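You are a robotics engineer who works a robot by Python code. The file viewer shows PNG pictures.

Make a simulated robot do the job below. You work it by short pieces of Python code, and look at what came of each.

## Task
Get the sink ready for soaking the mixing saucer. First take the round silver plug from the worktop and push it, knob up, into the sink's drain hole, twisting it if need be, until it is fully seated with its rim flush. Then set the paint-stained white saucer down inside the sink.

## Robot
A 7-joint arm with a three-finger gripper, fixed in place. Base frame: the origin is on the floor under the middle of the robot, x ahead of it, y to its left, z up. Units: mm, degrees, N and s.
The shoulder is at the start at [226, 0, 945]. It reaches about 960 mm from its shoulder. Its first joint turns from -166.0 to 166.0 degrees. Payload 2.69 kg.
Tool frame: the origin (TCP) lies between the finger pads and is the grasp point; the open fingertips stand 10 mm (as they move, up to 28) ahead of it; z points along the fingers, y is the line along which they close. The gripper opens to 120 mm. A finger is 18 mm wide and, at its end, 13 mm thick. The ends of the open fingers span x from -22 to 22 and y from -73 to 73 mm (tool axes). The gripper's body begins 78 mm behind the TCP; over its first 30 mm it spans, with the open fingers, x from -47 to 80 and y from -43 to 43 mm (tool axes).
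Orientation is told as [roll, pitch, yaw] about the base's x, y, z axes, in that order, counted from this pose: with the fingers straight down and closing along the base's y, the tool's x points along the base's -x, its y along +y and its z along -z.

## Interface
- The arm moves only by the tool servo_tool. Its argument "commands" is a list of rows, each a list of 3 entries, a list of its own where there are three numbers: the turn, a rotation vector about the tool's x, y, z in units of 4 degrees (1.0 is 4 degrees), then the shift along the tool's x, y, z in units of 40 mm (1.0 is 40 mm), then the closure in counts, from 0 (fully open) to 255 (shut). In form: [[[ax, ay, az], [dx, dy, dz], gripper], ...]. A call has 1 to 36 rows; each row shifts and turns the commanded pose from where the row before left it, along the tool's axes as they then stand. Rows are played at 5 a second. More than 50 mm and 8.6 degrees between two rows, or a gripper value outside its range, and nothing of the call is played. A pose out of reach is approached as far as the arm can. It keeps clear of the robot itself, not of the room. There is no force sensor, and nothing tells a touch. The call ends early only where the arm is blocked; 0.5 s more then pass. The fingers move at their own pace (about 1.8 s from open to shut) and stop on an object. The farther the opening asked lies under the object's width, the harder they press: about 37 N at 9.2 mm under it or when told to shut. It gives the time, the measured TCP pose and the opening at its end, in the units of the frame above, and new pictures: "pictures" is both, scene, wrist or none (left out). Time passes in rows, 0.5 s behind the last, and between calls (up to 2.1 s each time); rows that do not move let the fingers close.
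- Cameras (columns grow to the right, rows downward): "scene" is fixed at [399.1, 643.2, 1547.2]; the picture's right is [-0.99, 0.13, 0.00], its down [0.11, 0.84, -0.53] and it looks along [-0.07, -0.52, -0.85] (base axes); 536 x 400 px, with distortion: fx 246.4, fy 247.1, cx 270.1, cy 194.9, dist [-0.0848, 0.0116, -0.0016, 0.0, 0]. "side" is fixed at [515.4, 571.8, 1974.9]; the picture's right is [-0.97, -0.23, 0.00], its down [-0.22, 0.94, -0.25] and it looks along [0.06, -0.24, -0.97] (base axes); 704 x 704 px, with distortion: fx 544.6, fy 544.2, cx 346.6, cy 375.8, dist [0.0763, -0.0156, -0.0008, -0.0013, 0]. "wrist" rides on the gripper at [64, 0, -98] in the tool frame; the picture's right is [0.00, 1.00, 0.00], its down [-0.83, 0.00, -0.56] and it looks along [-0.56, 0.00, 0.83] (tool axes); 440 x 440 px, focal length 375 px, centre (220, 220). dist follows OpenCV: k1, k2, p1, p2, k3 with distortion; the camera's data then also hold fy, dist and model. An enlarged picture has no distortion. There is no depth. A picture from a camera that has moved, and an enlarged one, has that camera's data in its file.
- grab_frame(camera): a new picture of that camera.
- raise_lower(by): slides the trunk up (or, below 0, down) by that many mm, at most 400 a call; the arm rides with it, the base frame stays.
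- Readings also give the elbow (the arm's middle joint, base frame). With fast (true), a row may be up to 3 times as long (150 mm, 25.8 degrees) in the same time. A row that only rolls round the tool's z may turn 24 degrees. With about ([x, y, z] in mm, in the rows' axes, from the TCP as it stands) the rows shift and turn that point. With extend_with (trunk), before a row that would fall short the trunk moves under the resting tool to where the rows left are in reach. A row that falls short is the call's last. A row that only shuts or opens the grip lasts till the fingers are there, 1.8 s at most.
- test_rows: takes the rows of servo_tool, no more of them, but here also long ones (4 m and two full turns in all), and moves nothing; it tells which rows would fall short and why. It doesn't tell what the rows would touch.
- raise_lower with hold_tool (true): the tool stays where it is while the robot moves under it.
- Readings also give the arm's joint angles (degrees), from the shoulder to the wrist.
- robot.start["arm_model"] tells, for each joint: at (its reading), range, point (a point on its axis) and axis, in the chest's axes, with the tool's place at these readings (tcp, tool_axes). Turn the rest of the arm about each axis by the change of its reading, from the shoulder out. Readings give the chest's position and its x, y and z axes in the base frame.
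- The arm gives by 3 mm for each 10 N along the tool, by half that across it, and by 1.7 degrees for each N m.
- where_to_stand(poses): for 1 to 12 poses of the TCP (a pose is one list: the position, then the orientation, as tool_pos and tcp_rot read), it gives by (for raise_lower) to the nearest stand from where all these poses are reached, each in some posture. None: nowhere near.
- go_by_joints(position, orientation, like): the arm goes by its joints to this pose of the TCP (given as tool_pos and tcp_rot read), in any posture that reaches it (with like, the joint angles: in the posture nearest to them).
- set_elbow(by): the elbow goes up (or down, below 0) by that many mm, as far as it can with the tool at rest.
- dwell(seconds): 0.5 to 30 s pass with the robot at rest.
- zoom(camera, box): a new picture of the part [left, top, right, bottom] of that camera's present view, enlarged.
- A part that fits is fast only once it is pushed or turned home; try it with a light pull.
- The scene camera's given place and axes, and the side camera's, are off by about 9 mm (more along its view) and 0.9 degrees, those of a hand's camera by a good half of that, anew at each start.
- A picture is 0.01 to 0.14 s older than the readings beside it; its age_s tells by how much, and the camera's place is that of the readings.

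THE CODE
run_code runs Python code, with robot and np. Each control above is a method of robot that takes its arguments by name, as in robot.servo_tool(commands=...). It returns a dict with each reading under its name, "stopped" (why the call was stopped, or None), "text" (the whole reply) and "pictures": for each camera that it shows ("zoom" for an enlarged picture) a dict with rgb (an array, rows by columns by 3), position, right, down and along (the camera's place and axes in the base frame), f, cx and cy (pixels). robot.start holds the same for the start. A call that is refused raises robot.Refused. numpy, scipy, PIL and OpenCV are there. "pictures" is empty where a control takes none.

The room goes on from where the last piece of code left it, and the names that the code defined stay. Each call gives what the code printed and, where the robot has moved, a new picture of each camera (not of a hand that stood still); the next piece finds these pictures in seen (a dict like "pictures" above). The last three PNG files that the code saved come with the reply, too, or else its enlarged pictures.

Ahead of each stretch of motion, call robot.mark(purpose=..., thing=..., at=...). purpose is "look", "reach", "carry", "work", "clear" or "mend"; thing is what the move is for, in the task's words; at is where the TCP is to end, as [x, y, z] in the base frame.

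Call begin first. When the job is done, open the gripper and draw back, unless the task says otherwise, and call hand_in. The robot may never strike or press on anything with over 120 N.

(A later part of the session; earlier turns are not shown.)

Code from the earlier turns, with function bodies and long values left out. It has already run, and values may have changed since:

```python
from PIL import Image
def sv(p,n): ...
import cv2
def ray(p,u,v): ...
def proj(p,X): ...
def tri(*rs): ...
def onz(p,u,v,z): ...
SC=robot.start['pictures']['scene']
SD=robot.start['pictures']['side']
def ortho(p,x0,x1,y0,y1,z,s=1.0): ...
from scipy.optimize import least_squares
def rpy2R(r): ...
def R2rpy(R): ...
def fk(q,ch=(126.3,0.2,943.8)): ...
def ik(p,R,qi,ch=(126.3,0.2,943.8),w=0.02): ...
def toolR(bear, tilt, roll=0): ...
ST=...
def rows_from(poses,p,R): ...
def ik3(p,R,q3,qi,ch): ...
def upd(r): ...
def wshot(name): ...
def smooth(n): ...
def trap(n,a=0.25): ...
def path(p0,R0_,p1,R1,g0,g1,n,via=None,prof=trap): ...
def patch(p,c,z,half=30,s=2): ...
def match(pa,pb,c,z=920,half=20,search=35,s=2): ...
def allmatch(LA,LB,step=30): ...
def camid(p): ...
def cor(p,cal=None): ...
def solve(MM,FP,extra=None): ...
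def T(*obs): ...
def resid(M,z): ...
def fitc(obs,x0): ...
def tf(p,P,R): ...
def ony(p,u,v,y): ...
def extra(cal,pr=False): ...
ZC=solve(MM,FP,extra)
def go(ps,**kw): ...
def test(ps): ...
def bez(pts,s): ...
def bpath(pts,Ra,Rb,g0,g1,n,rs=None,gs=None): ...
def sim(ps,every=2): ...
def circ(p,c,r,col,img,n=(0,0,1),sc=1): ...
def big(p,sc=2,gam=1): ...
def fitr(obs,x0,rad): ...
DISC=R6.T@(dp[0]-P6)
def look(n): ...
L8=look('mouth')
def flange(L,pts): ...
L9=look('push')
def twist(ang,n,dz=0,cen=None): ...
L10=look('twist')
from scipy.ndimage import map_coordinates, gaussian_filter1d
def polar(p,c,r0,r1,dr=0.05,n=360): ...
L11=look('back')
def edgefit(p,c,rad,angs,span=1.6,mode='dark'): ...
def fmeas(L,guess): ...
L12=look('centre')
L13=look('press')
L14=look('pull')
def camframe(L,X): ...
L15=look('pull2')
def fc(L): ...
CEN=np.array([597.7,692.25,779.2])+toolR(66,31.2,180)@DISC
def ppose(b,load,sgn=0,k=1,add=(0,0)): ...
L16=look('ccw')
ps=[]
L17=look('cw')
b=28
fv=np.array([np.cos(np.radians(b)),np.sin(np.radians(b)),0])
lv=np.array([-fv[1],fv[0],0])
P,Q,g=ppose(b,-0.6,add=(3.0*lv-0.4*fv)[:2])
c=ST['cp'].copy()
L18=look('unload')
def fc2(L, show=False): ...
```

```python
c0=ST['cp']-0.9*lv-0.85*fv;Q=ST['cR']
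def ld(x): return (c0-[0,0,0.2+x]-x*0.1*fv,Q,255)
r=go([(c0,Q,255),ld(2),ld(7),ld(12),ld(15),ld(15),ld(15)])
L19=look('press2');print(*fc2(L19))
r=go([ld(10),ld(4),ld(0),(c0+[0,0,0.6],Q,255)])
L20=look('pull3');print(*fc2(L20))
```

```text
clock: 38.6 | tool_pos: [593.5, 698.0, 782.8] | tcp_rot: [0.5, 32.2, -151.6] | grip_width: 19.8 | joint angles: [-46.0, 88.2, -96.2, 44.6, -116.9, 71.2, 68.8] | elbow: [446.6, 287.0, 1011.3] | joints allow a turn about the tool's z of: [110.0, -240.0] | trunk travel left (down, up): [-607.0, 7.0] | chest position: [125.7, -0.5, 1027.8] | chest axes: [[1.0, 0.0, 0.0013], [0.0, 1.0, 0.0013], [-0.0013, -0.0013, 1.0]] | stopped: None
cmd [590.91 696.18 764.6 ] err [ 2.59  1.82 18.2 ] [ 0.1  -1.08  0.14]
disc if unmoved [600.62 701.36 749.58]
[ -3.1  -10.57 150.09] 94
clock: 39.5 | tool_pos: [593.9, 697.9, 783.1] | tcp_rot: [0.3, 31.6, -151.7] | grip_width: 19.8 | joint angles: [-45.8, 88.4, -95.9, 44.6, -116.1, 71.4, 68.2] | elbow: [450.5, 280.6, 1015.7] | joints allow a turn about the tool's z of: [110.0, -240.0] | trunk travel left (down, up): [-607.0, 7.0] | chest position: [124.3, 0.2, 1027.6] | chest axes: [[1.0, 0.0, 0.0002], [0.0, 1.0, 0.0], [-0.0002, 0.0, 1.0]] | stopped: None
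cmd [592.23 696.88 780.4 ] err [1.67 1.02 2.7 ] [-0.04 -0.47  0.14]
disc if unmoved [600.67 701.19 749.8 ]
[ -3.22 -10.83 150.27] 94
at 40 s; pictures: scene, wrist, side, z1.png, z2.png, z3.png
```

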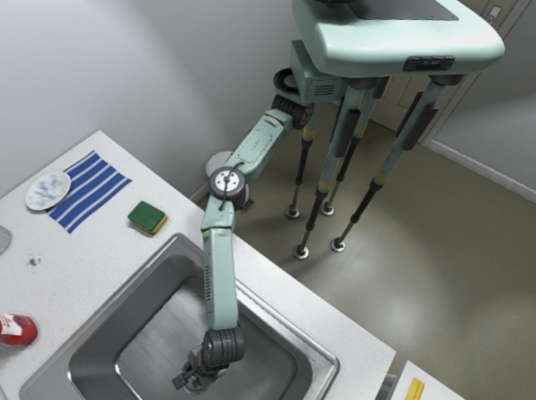

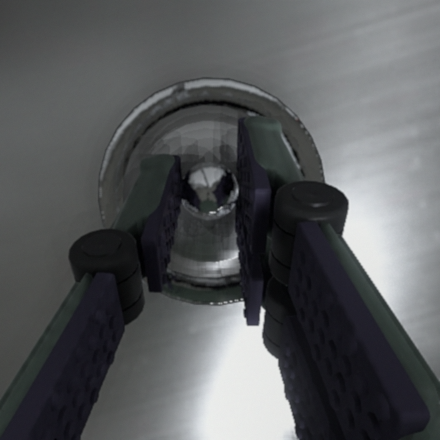

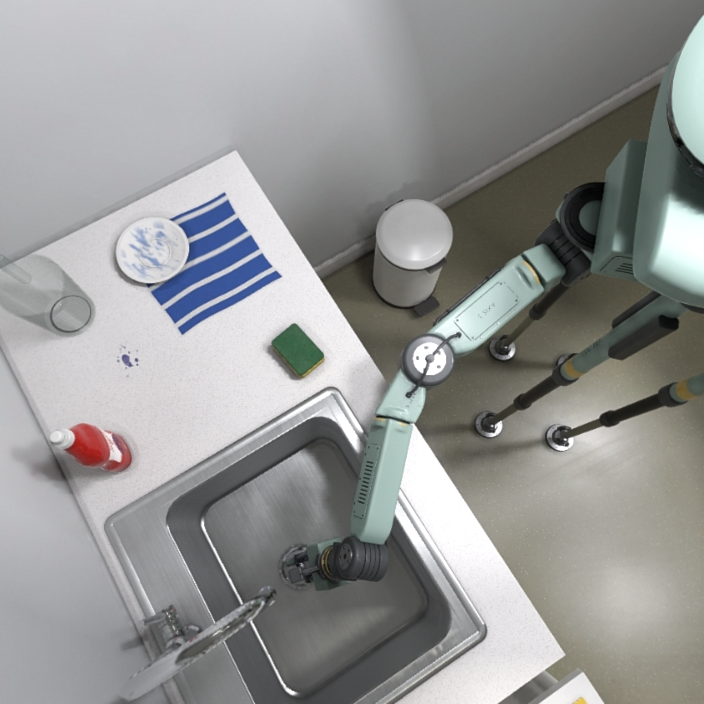

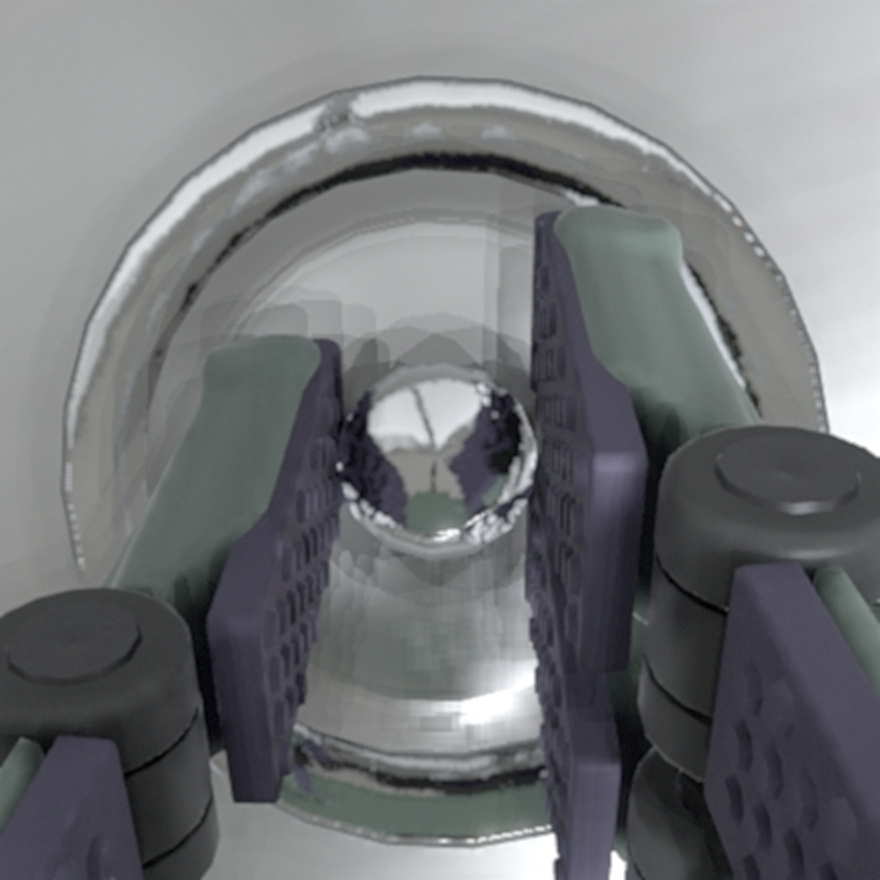

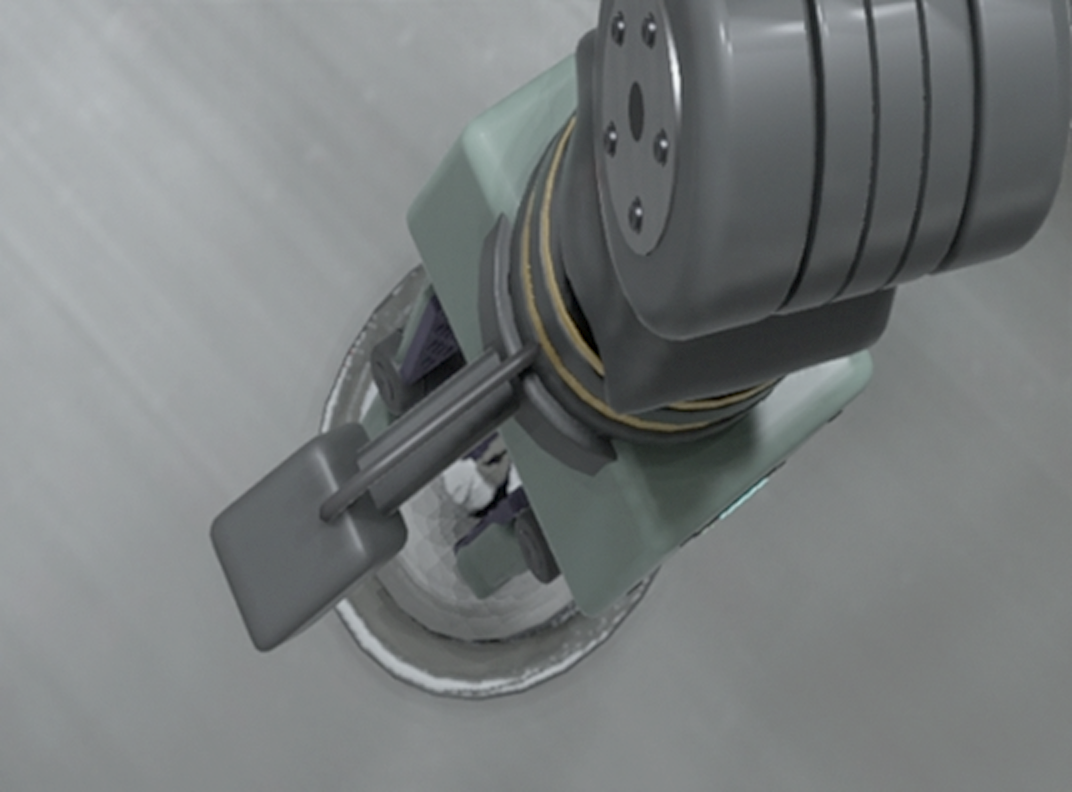

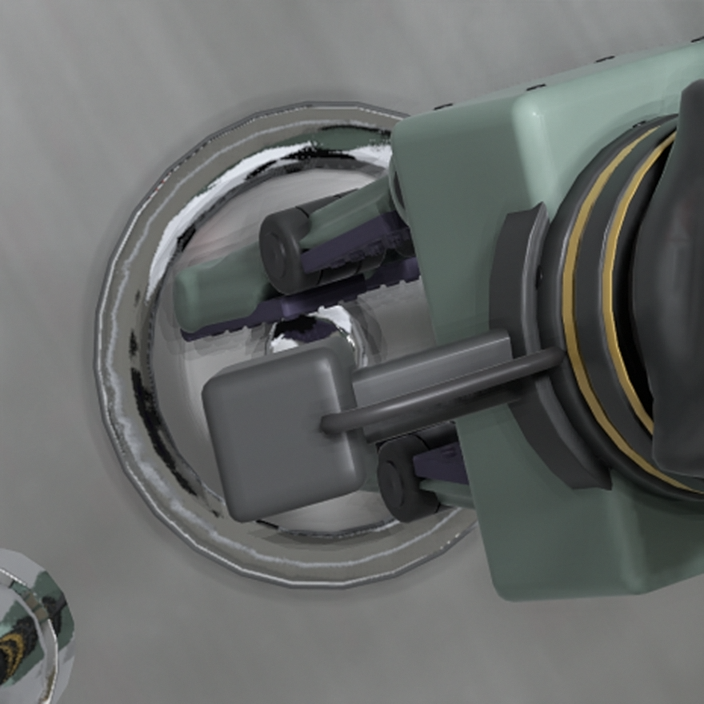

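```python
r=go([(c0+[0,0,1.3],Q,255)])
L21=look('pull4');print(*fc2(L21))
Image.new('RGB',(8,8)).save('z2.png');Image.new('RGB',(8,8)).save('z3.png')
```

```text
clock: 39.9 | tool_pos: [595.1, 698.6, 783.6] | tcp_rot: [0.2, 31.4, -151.8] | grip_width: 19.8 | joint angles: [-45.7, 88.5, -95.9, 44.7, -116.1, 71.5, 68.3] | elbow: [451.6, 283.9, 1013.9] | joints allow a turn about the tool's z of: [110.0, -240.0] | trunk travel left (down, up): [-607.0, 7.0] | chest position: [124.4, 0.2, 1027.8] | chest axes: [[1.0, 0.0, 0.0], [0.0, 1.0, -0.0001], [0.0, 0.0001, 1.0]] | stopped: None
cmd [592.23 696.88 781.1 ] err [2.87 1.72 2.5 ] [-0.06 -0.26  0.1 ]
disc if unmoved [601.74 701.87 750.27]
[ -3.69 -10.63 150.97] 94
at 40 s; pictures: scene, wrist, side, z1.png, z2.png, z3.png
```

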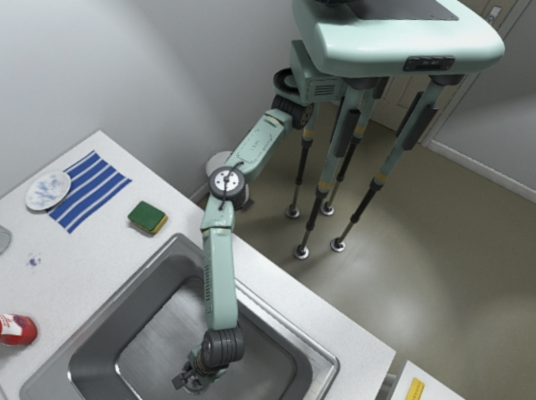

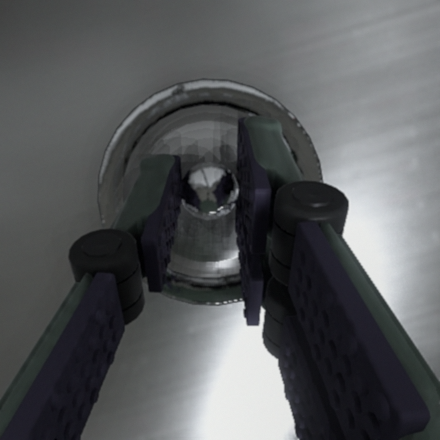

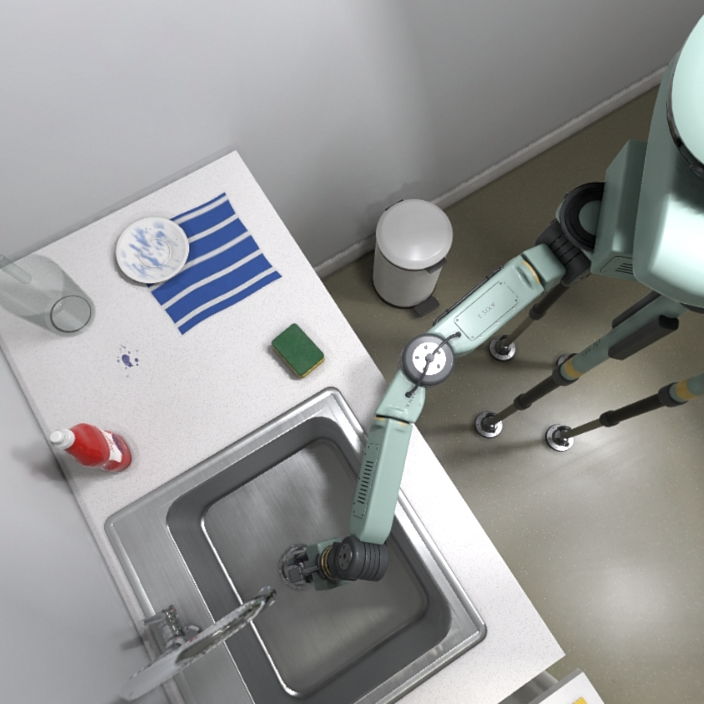

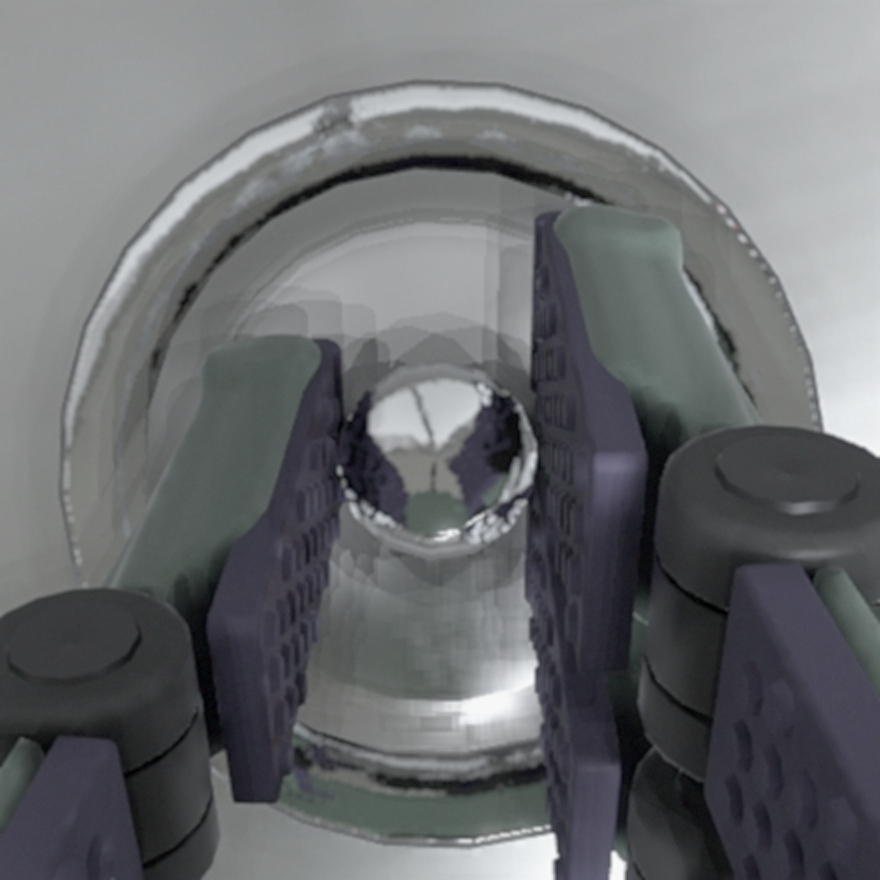

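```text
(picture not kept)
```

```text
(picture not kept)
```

```python
KB=np.array([28,66,96]);KV=np.array([[1.91,-1.36,-1.0],[0,0,0],[0.78,0.68,0]])
def kin(b): return np.array([np.polyval(np.polyfit(KB,KV[:,i],2),b) for i in range(3)])
def pp(b,load,k=0,g=255,add=(0,0,0)):
    R=toolR(b,31.2,180);f=np.array([np.cos(np.radians(b)),np.sin(np.radians(b)),0]);l=np.array([-f[1],f[0],0])
    dr=max(load,0)*((0.06*f)+k*(0.24*f-0.18*l))
    return (CEN-R@DISC-kin(b)-dr-[0,0,load]+np.array(add),R,g)
print(pp(28,-0.9)[0],ST['cp'])
back=[pp(28,1),pp(28,0.3,0,195),pp(28,-0.5,0,195)]
for s in trap(12,0.2): back.append(pp(28+72*s,-2.5 if s<0.97 else -1.2,0,195))
back.append(pp(100,-0.2,0,195))
test(back+[pp(22,4,1)])
r=go(back)
L22=look('regrip');print(*fc2(L22))
```

```text
[592.39 696.91 781.1 ] [592.23 696.88 781.1 ]
every row is in reach
clock: 43.8 | tool_pos: [602.2, 692.1, 782.9] | tcp_rot: [0.3, 31.3, -79.8] | grip_width: 28.0 | joint angles: [-34.3, 83.0, -81.5, 42.0, -87.3, 62.0, -27.7] | elbow: [501.6, 229.6, 987.3] | joints allow a turn about the tool's z of: [200.0, -140.0] | trunk travel left (down, up): [-607.0, 7.0] | chest position: [124.4, 0.2, 1027.8] | chest axes: [[1.0, 0.0, 0.0], [0.0, 1.0, 0.0], [0.0, 0.0, 1.0]] | stopped: None
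cmd [600.88 690.9  779.45] err [1.32 1.2  3.45] [ 0.14 -0.23  0.04]
disc if unmoved [601.21 699.38 749.56]
[ -2.44 -11.9  151.37] 94
at 44 s; pictures: scene, wrist, side, z1.png, z2.png, z3.png
```

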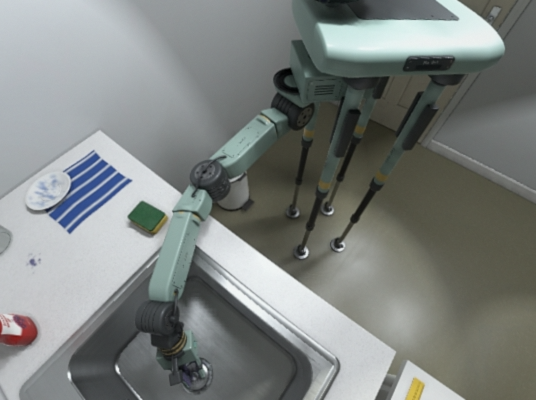

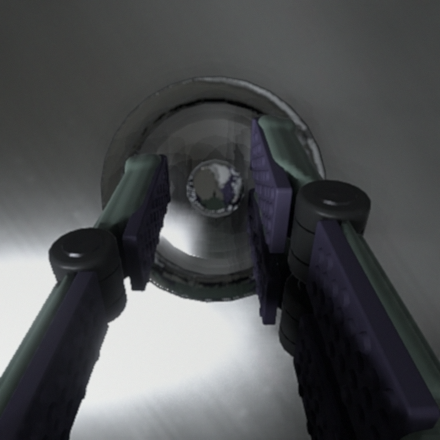

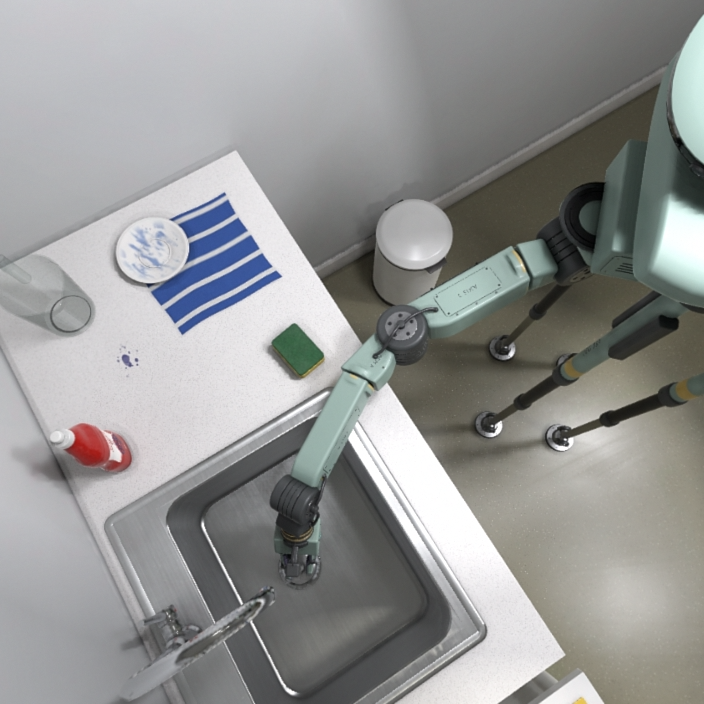

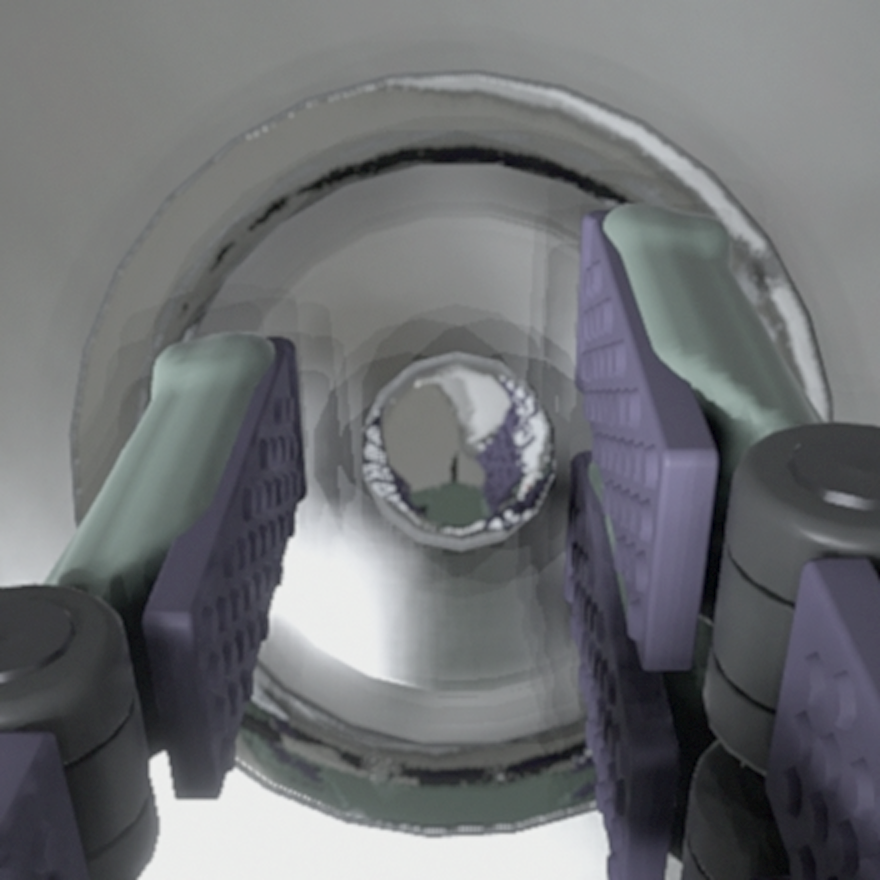

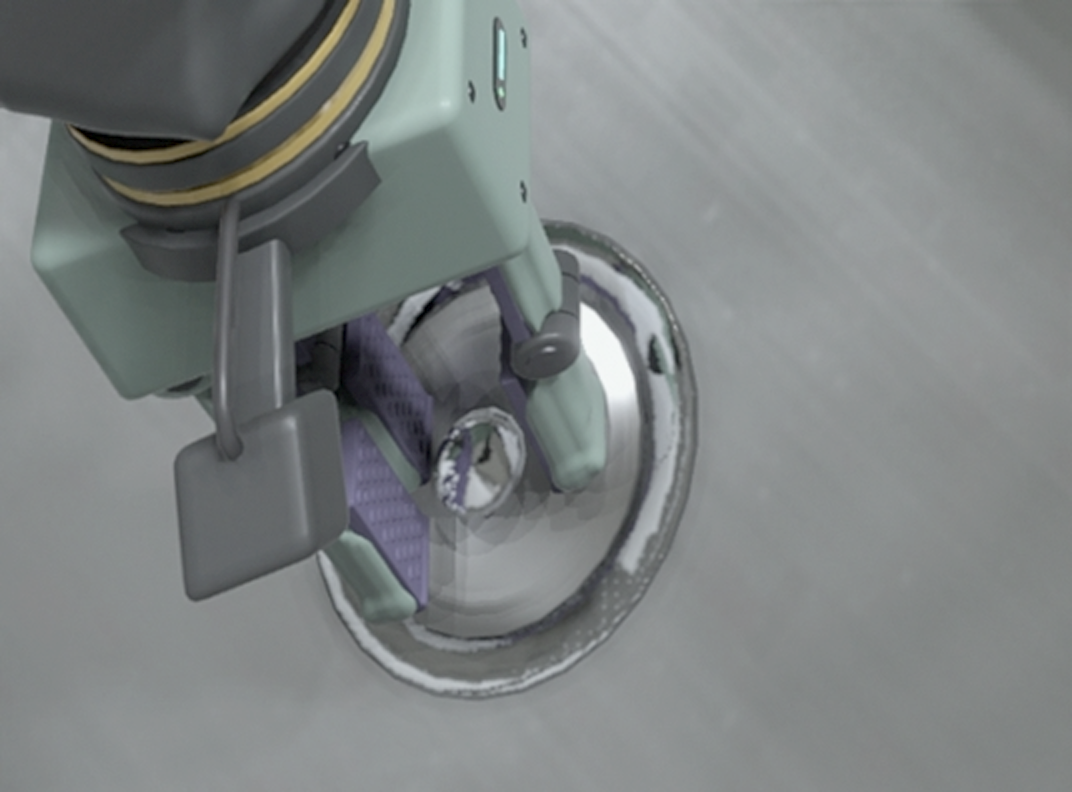

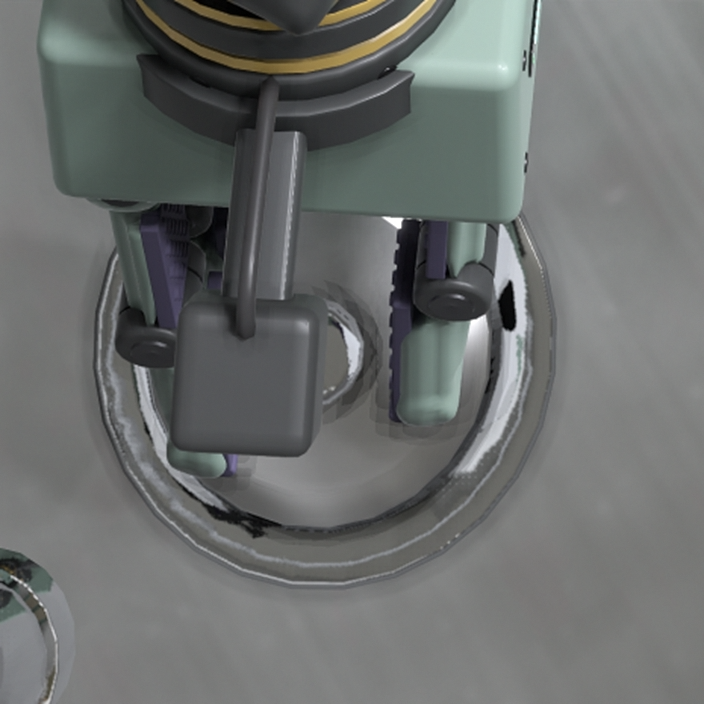

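```python
b=100;f_=np.array([np.cos(np.radians(b)),np.sin(np.radians(b)),0]);l_=np.array([-f_[1],f_[0],0])
k100=kin(100)+(-1.05*f_+1.26*l_)+[0,0,1.05]
KB=np.array([28,66,100]);KV=np.array([KV[0],[0,0,0],k100]);print(KV)
ps=[pp(100,0.2,0,195),pp(100,0.2,0,255),pp(100,2.5),pp(100,4.5)]
for s in trap(16,0.15): ps.append(pp(100-78*s,4.5,min(1,78*s/8)))
r=go(ps)
L23=look('stroke2');print(*fc2(L23))
```

```text
[[ 1.91 -1.36 -1.  ]
 [ 0.    0.    0.  ]
 [-0.02 -0.51  1.  ]]
clock: 48.4 | tool_pos: [593.5, 698.1, 781.1] | tcp_rot: [0.7, 31.7, -157.5] | grip_width: 20.2 | joint angles: [-49.7, 88.5, -97.1, 38.7, -115.7, 73.3, 72.0] | elbow: [432.1, 295.6, 1014.6] | joints allow a turn about the tool's z of: [100.0, -240.0] | trunk travel left (down, up): [-607.0, 7.0] | chest position: [124.1, -0.2, 1027.9] | chest axes: [[1.0, 0.0, 0.0004], [0.0, 1.0, 0.0006], [-0.0004, -0.0006, 1.0]] | stopped: None
cmd [590.04 698.26 775.85] err [ 3.46 -0.16  5.25] [-0.36 -0.69  0.13]
disc if unmoved [600.7  700.5  747.82]
[ -3.86 -11.19 150.1 ] 94
at 48 s; pictures: scene, wrist, side, z1.png, z2.png, z3.png
```

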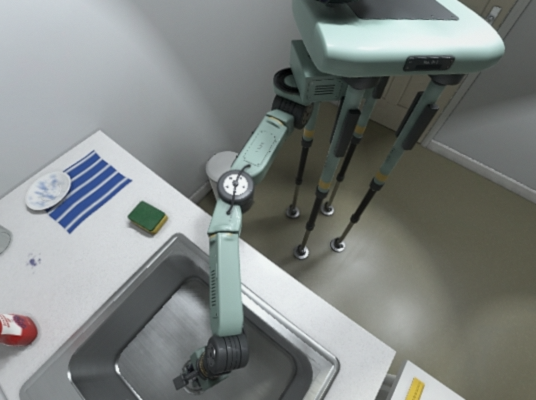

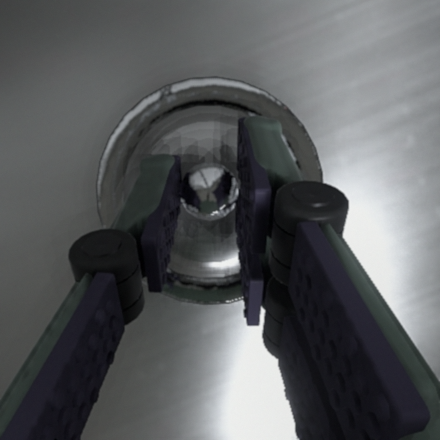

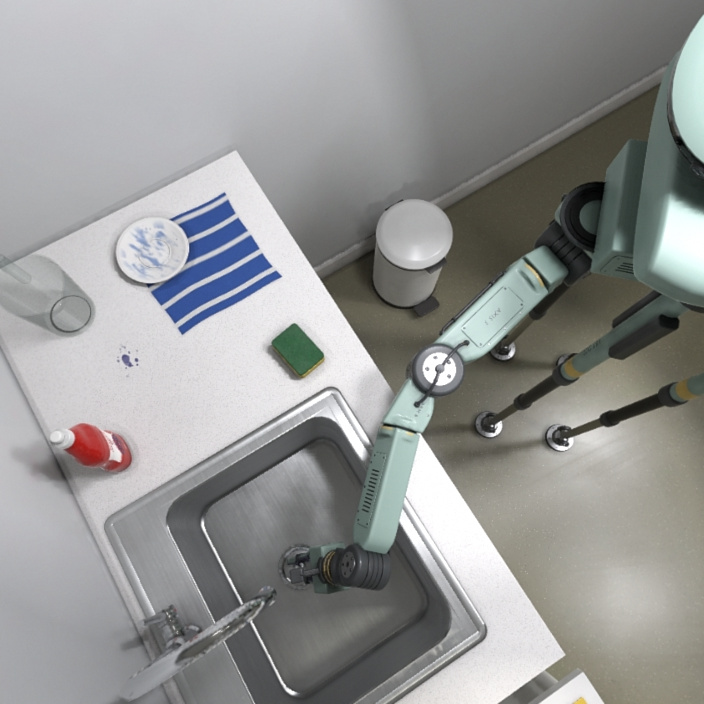

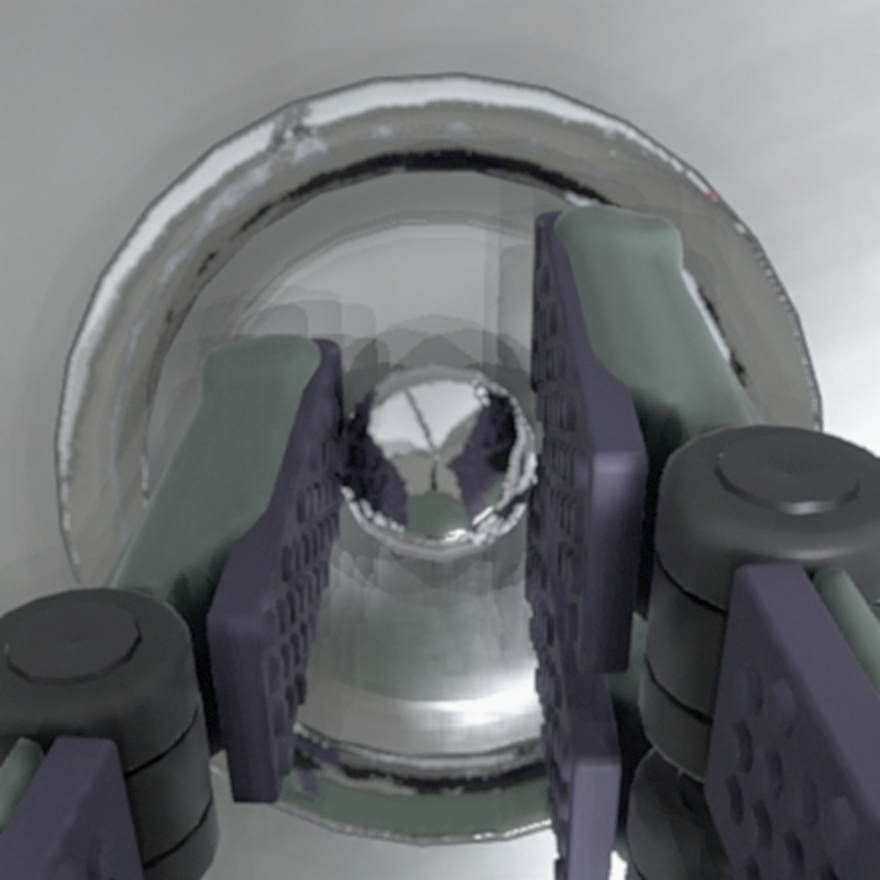

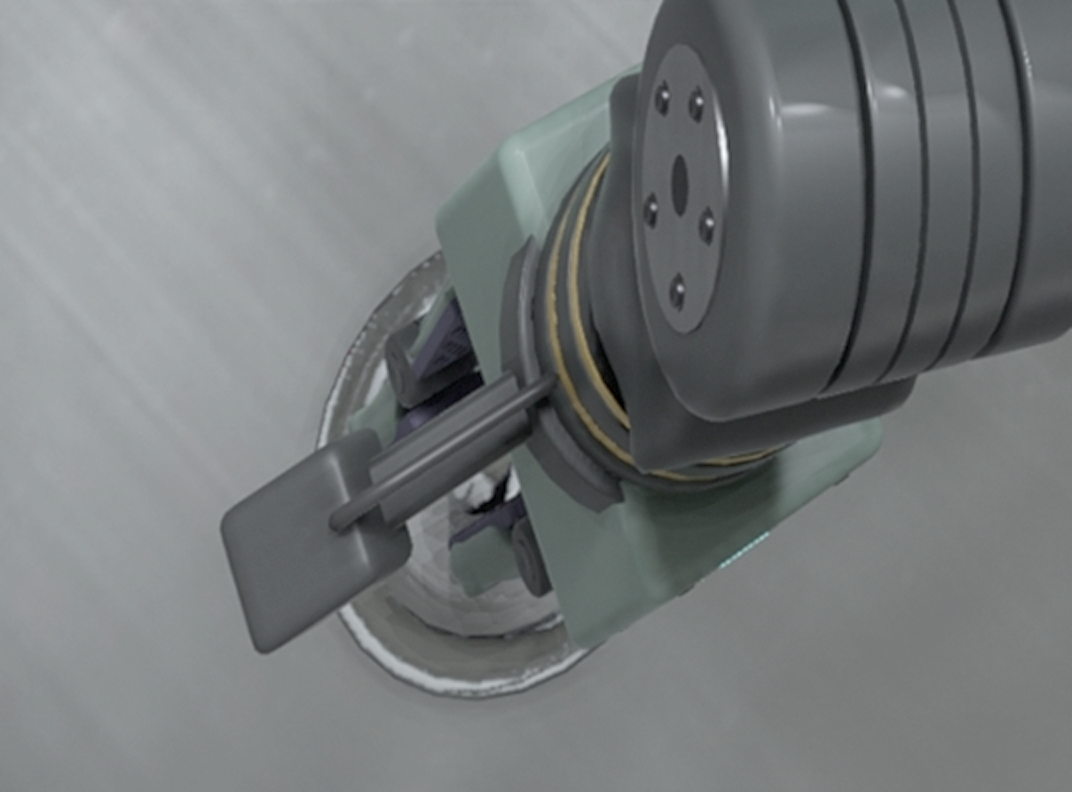

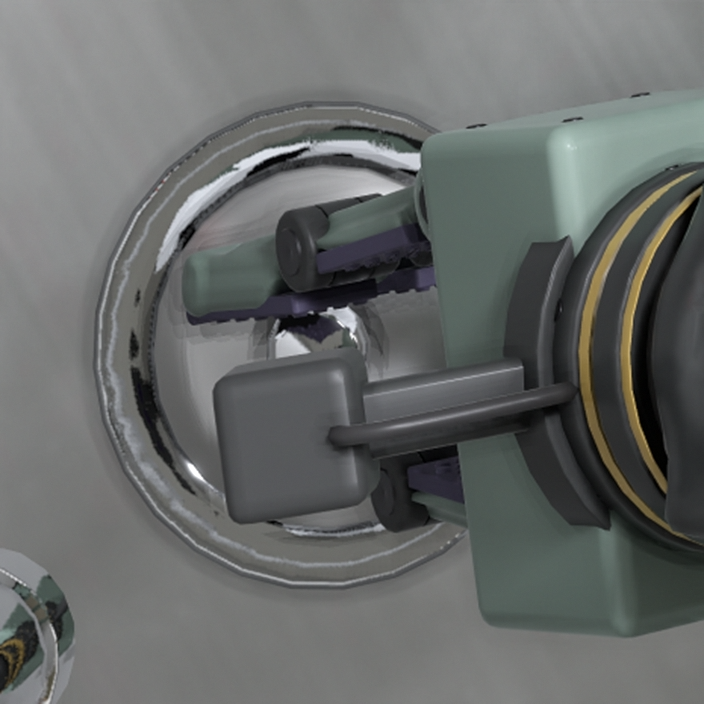

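```python
r=go([pp(22,8,0.5),pp(22,11,0.3),pp(22,11,0.3),pp(22,5),pp(22,0),pp(22,-1.8)])
L24=look('pull5');print(*fc2(L24))
Image.new('RGB',(8,8)).save('z2.png');Image.new('RGB',(8,8)).save('z3.png')
```

```text
clock: 49.8 | tool_pos: [593.1, 699.7, 784.3] | tcp_rot: [-0.1, 31.5, -158.2] | grip_width: 20.2 | joint angles: [-49.0, 88.9, -96.8, 39.7, -115.4, 73.5, 72.5] | elbow: [437.9, 295.1, 1013.6] | joints allow a turn about the tool's z of: [100.0, -240.0] | trunk travel left (down, up): [-607.0, 7.0] | chest position: [124.4, 0.2, 1027.7] | chest axes: [[1.0, 0.0, 0.0], [0.0, 1.0, 0.0], [0.0, 0.0, 1.0]] | stopped: None
cmd [591.59 698.01 782.15] err [1.51 1.69 2.15] [ 0.19 -0.25 -0.15]
disc if unmoved [600.06 702.39 750.99]
[ -3.74 -11.71 152.99] 93
at 50 s; pictures: scene, wrist, side, z1.png, z2.png, z3.png
```

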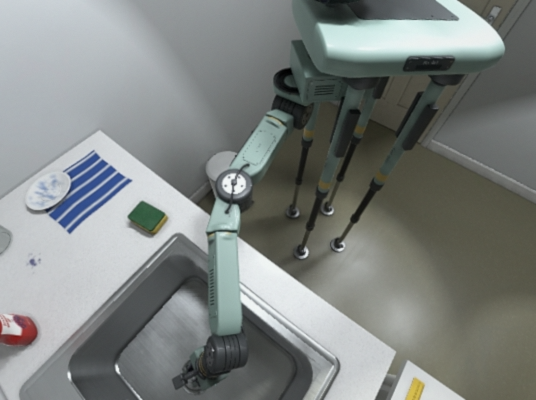

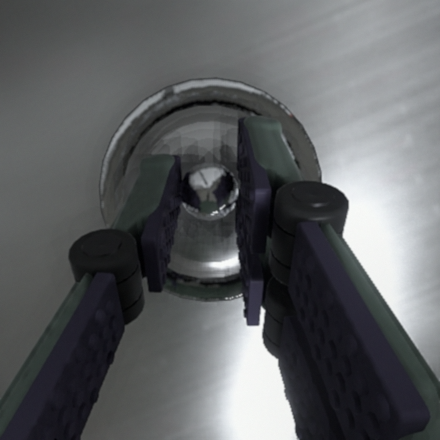

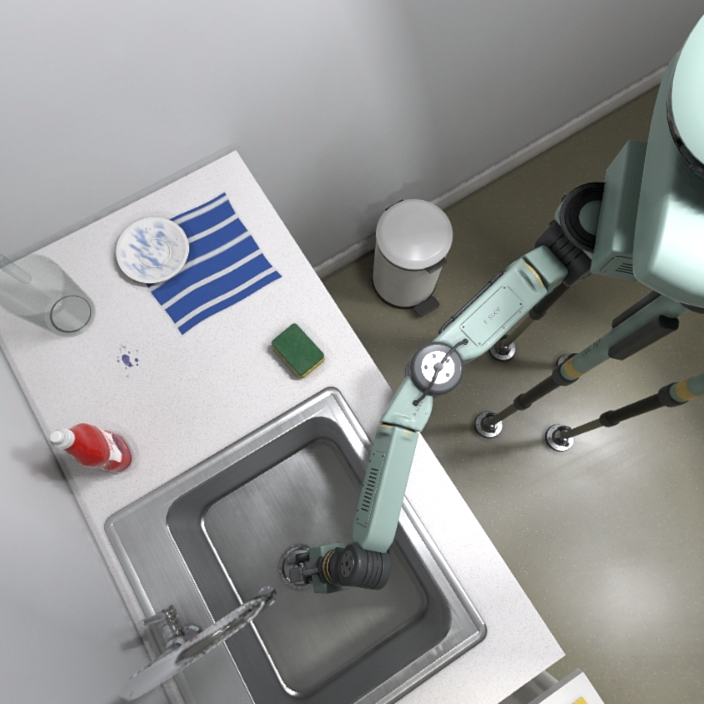

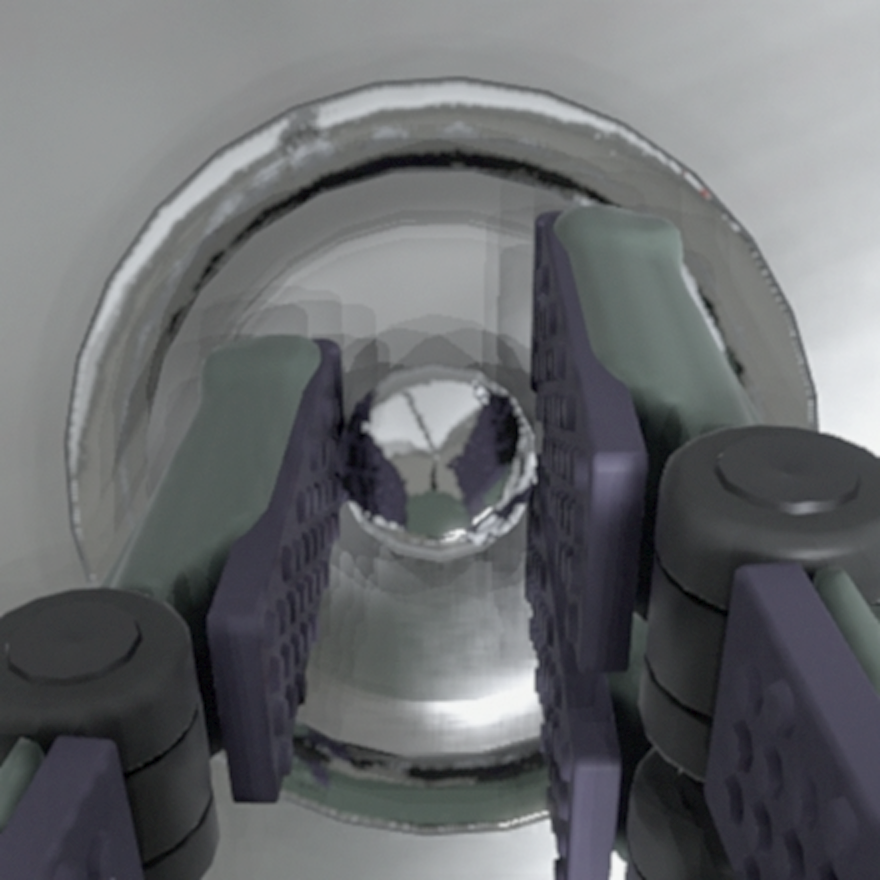

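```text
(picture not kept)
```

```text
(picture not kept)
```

```python
sa=robot.zoom(camera='side',box=[108,205,198,295])['pictures']['zoom']; sv(sa,'z1.png')
sb=robot.zoom(camera='scene',box=[20,165,76,217])['pictures']['zoom']; Image.fromarray(big(sb,2)).save('z2.png')
o1=ortho(cor(SD),700,1300,-150,450,ZC,1.4)
for x in range(700,1300,100):
    cv2.line(o1,(int((x-700)*1.4),0),(int((x-700)*1.4),900),(255,255,0),1);cv2.putText(o1,str(x),(int((x-700)*1.4)+2,12),0,0.4,(255,0,0))
for y in range(-100,450,100):
    cv2.line(o1,(0,int((450-y)*1.4)),(900,int((450-y)*1.4)),(255,255,0),1);cv2.putText(o1,str(y),(2,int((450-y)*1.4)-2),0,0.4,(255,0,0))
Image.fromarray(o1).save('z3.png')
```

```text
at 50 s; pictures: z1.png, z2.png, z3.png
```

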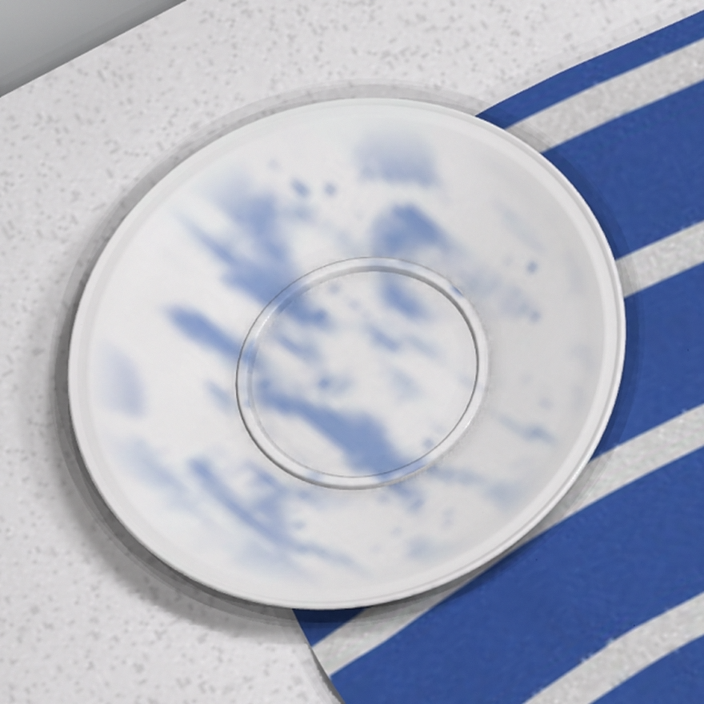

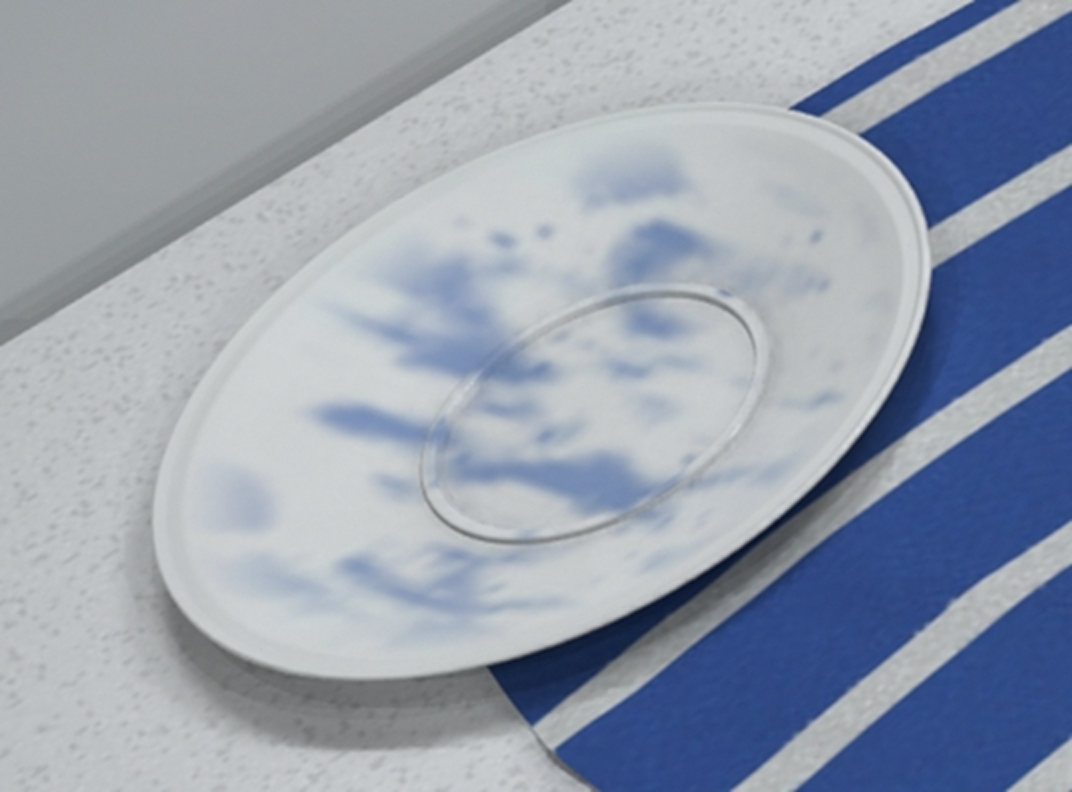

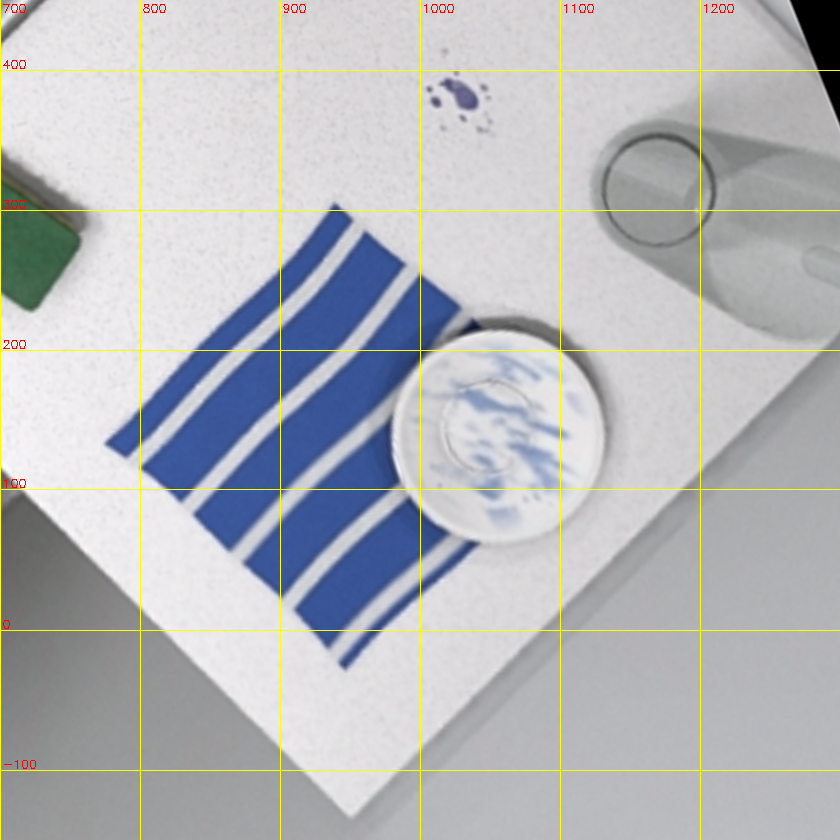

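```python
h=lambda L:[(u/2,v/2) for u,v in L]
rimS=[(69,375),(370,98),(626,325),(325,609),(150,192),(545,155),(545,525),(150,550)]
rimC=h([(152,520),(715,101),(931,260),(370,680),(400,205),(730,557),(200,632),(870,142),(230,355),(860,440)])
print('rim',fitc([(sa,rimS),(sb,rimC)],[1045,150,930,74]))
print('ring',fitc([(sa,[(236,385),(375,257),(490,362),(350,490)]),(sb,h([(420,468),(670,283),(770,350),(520,543),(545,320),(660,503)]))],[1045,150,920,33]))
SAU=fitc([(sa,rimS),(sb,rimC)],[1045,150,930,74])[0]
for a,b in (((299,187),(503,239)),((331,189),(545,231)),((532,267),(816,236)),((534,316),(823,285)),((323,383),(544,437)),((428,442),(689,458)),((178,316),(325,414)),((540,433),(827,398)),((201,467),(352,566)),((456,290),(724,292))):
    X,e=T((sa,*a),(sb,b[0]/2,b[1]/2));print(round(np.linalg.norm(X[:2]-SAU[:2]),1),round(X[2]-ZC,1),round(np.degrees(np.arctan2(*(X[:2]-SAU[:2])[::-1]))),e[0].round(1))
for a,b in (((312,646),(534,728)),((330,672),(556,752)),((506,128),(822,116)),((226-0,0),(0,0)))[:2]:
    X,e=T((sa,*a),(sb,b[0]/2,b[1]/2));print('towel',X-[0,0,ZC],e)
print('towel',[T((SD,*a),(SC,*b))[0] for a,b in (((226,193),(94,150)),((281,276),(132,180)),((183,334),(70,234)))])
```

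```text
rim (array([1043.8 ,  147.28,  933.84,   74.56]), 0.63)
ring (array([1044.52,  147.54,  921.11,   34.17]), 0.26)
55.6 13.3 -55 0.1
52.3 13.3 -64 0.1
52.8 13.7 -135 0.0
48.2 11.9 -150 0.0
11.9 6.0 27 0.1
27.3 6.1 146 0.0
51.0 14.0 -1 0.3
55.5 14.3 170 0.1
50.1 12.6 51 0.4
33.0 8.2 -121 0.0
towel [1036.04  224.     -0.16] [0.16 0.16]
towel [1029.14  230.34   -0.06] [0.53 0.53]
towel [array([940.48, -24.06, 918.2 ]), array([774.74, 133.62, 916.16]), array([937.8 , 304.25, 912.89])]
at 50 s; pictures: none, as the robot has not moved
```

```python
ZF=744.5;ZR=919.0
def ac(X): X=np.atleast_2d(X);return (X[:,0]+X[:,1]-989)/1.4142,(234-(X[:,0]-X[:,1]))/1.4142
def xy(a,c): s=989+1.4142*a;d=234-1.4142*c;return np.array([(s+d)/2,(s-d)/2])
def sdf(X):
    # distance to worktop + sink walls (not the sink floor)
    a,c=ac(X);z=X[:,2];ins=np.clip((ZR-z)/173,0,1)*22
    qa=np.abs(a-187.5)-(187.5-50);qc=np.abs(c-232.5)-(232.5-50)
    dh=50-(np.hypot(np.maximum(qa,0),np.maximum(qc,0))+np.minimum(np.maximum(qa,qc),0))-ins
    dh=np.maximum(dh,-125-a)
    dv=z-ZR
    return np.where((dh>0)&(dv>0),np.hypot(dh,dv),np.maximum(dh,dv))
def box(x,y,z): return np.array([[i,j,k] for i in np.linspace(*x,3) for j in np.linspace(*y,3) for k in np.linspace(*z,3)])
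HB=np.vstack([box((-47,47),(-43,43),(-140,-78)),box((55,95),(-17,17),(-130,-90))])
def clear(q,ch):
    p,R,k=fk(q,ch);el,wr=k[3],k[5];t=np.linspace(0,1,15)[:,None]
    return dict(fore=(sdf(el+(wr-el)*t)-40).min(),wrist=sdf(wr[None])[0]-56,elbow=sdf(el[None])[0]-60,neck=(sdf(p-np.outer(np.linspace(140,220,5),R[:,2]))-48).min(),body=sdf(p+HB@R.T).min())
def sR(b,pitch,side): return toolR(b,90-pitch,180+90*side)
print(sR(0,22,1),sR(0,22,-1))
ch=ST['ch']
res=[]
for a,c,b in [(270,105,45),(270,105,60),(265,110,30),(110,355,135),(125,350,125),(140,355,120),(160,360,110),(110,300,125),(270,360,85),(115,340,110),(270,110,10),(200,362,100)]:
  for side in (1,-1):
    for pitch in range(28,66,3):
        R=sR(b,pitch,side);u=np.array([np.cos(np.radians(b)),np.sin(np.radians(b))])
        tip=np.r_[xy(a,c)-64*u,ZF+14];p=tip-25*R[:,2];best=None
        for q3 in (-125,):
            q,e=ik3(p,R,q3,np.array([-30,110,q3,60,-50,40,90.*side]),ch)
            if e<1:
                cl=clear(q,ch);best=(min(cl.values()),q,cl)
        if best and best[0]>12:
            print((a,c,b),side,'pitch',pitch,np.round(best[1]),{k:round(v) for k,v in best[2].items()},'drain',round(np.hypot(a-222,c-236)));break
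```

```text
[[ 0.   -0.37  0.93]
 [-1.   -0.    0.  ]
 [ 0.   -0.93 -0.37]] [[-0.    0.37  0.93]
 [ 1.    0.    0.  ]
 [-0.    0.93 -0.37]]
(270, 105, 45) -1 pitch 55 [ -24.  108. -125.   77.  -97.   41.  -25.] {'fore': 34, 'wrist': 21, 'elbow': 158, 'neck': 29, 'body': 45} drain 140
(265, 110, 30) 1 pitch 55 [ -31.  107. -124.   72. -100.   53.  172.] {'fore': 35, 'wrist': 23, 'elbow': 144, 'neck': 31, 'body': 41} drain 133
(265, 110, 30) -1 pitch 55 [ -31.  107. -125.   72. -100.   53.   -8.] {'fore': 35, 'wrist': 23, 'elbow': 146, 'neck': 31, 'body': 59} drain 133
(110, 355, 135) 1 pitch 43 [ -29.   99. -125.   58.   -9.   50.    4.] {'fore': 19, 'wrist': 46, 'elbow': 98, 'neck': 56, 'body': 48} drain 163
(125, 350, 125) 1 pitch 43 [ -26.  102. -125.   69.  -11.   37.   13.] {'fore': 13, 'wrist': 27, 'elbow': 118, 'neck': 35, 'body': 31} drain 150
(140, 355, 120) 1 pitch 46 [ -27.  103. -125.   69.  -18.   34.   24.] {'fore': 21, 'wrist': 25, 'elbow': 124, 'neck': 33, 'body': 31} drain 145
(160, 360, 110) 1 pitch 49 [ -29.  105. -125.   73.  -33.   27.   48.] {'fore': 22, 'wrist': 15, 'elbow': 136, 'neck': 21, 'body': 23} drain 139
(110, 300, 125) 1 pitch 49 [ -21.  106. -125.   74.  -18.   39.   19.] {'fore': 24, 'wrist': 22, 'elbow': 143, 'neck': 26, 'body': 20} drain 129
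(270, 360, 85) 1 pitch 46 [ -38.  101. -125.   60.  -68.   23.   99.] {'fore': 20, 'wrist': 31, 'elbow': 105, 'neck': 44, 'body': 70} drain 133
(270, 360, 85) -1 pitch 46 [ -38.  101. -125.   60.  -68.   23.  -81.] {'fore': 20, 'wrist': 31, 'elbow': 105, 'neck': 44, 'body': 60} drain 133
(270, 110, 10) 1 pitch 64 [ -45.  100. -125.   43.  -83.   68.  168.] {'fore': 61, 'wrist': 88, 'elbow': 99, 'neck': 95, 'body': 83} drain 135
(270, 110, 10) -1 pitch 46 [ -43.  100. -125.   59. -109.   69.   12.] {'fore': 16, 'wrist': 18, 'elbow': 103, 'neck': 32, 'body': 62} drain 135
(200, 362, 100) 1 pitch 49 [ -32.  104. -125.   70.  -47.   24.   69.] {'fore': 23, 'wrist': 19, 'elbow': 129, 'neck': 27, 'body': 36} drain 128
(200, 362, 100) -1 pitch 49 [ -32.  104. -125.   70.  -47.   24. -111.] {'fore': 23, 'wrist': 19, 'elbow': 129, 'neck': 27, 'body': 13} drain 128
at 50 s; pictures: none, as the robot has not moved
```

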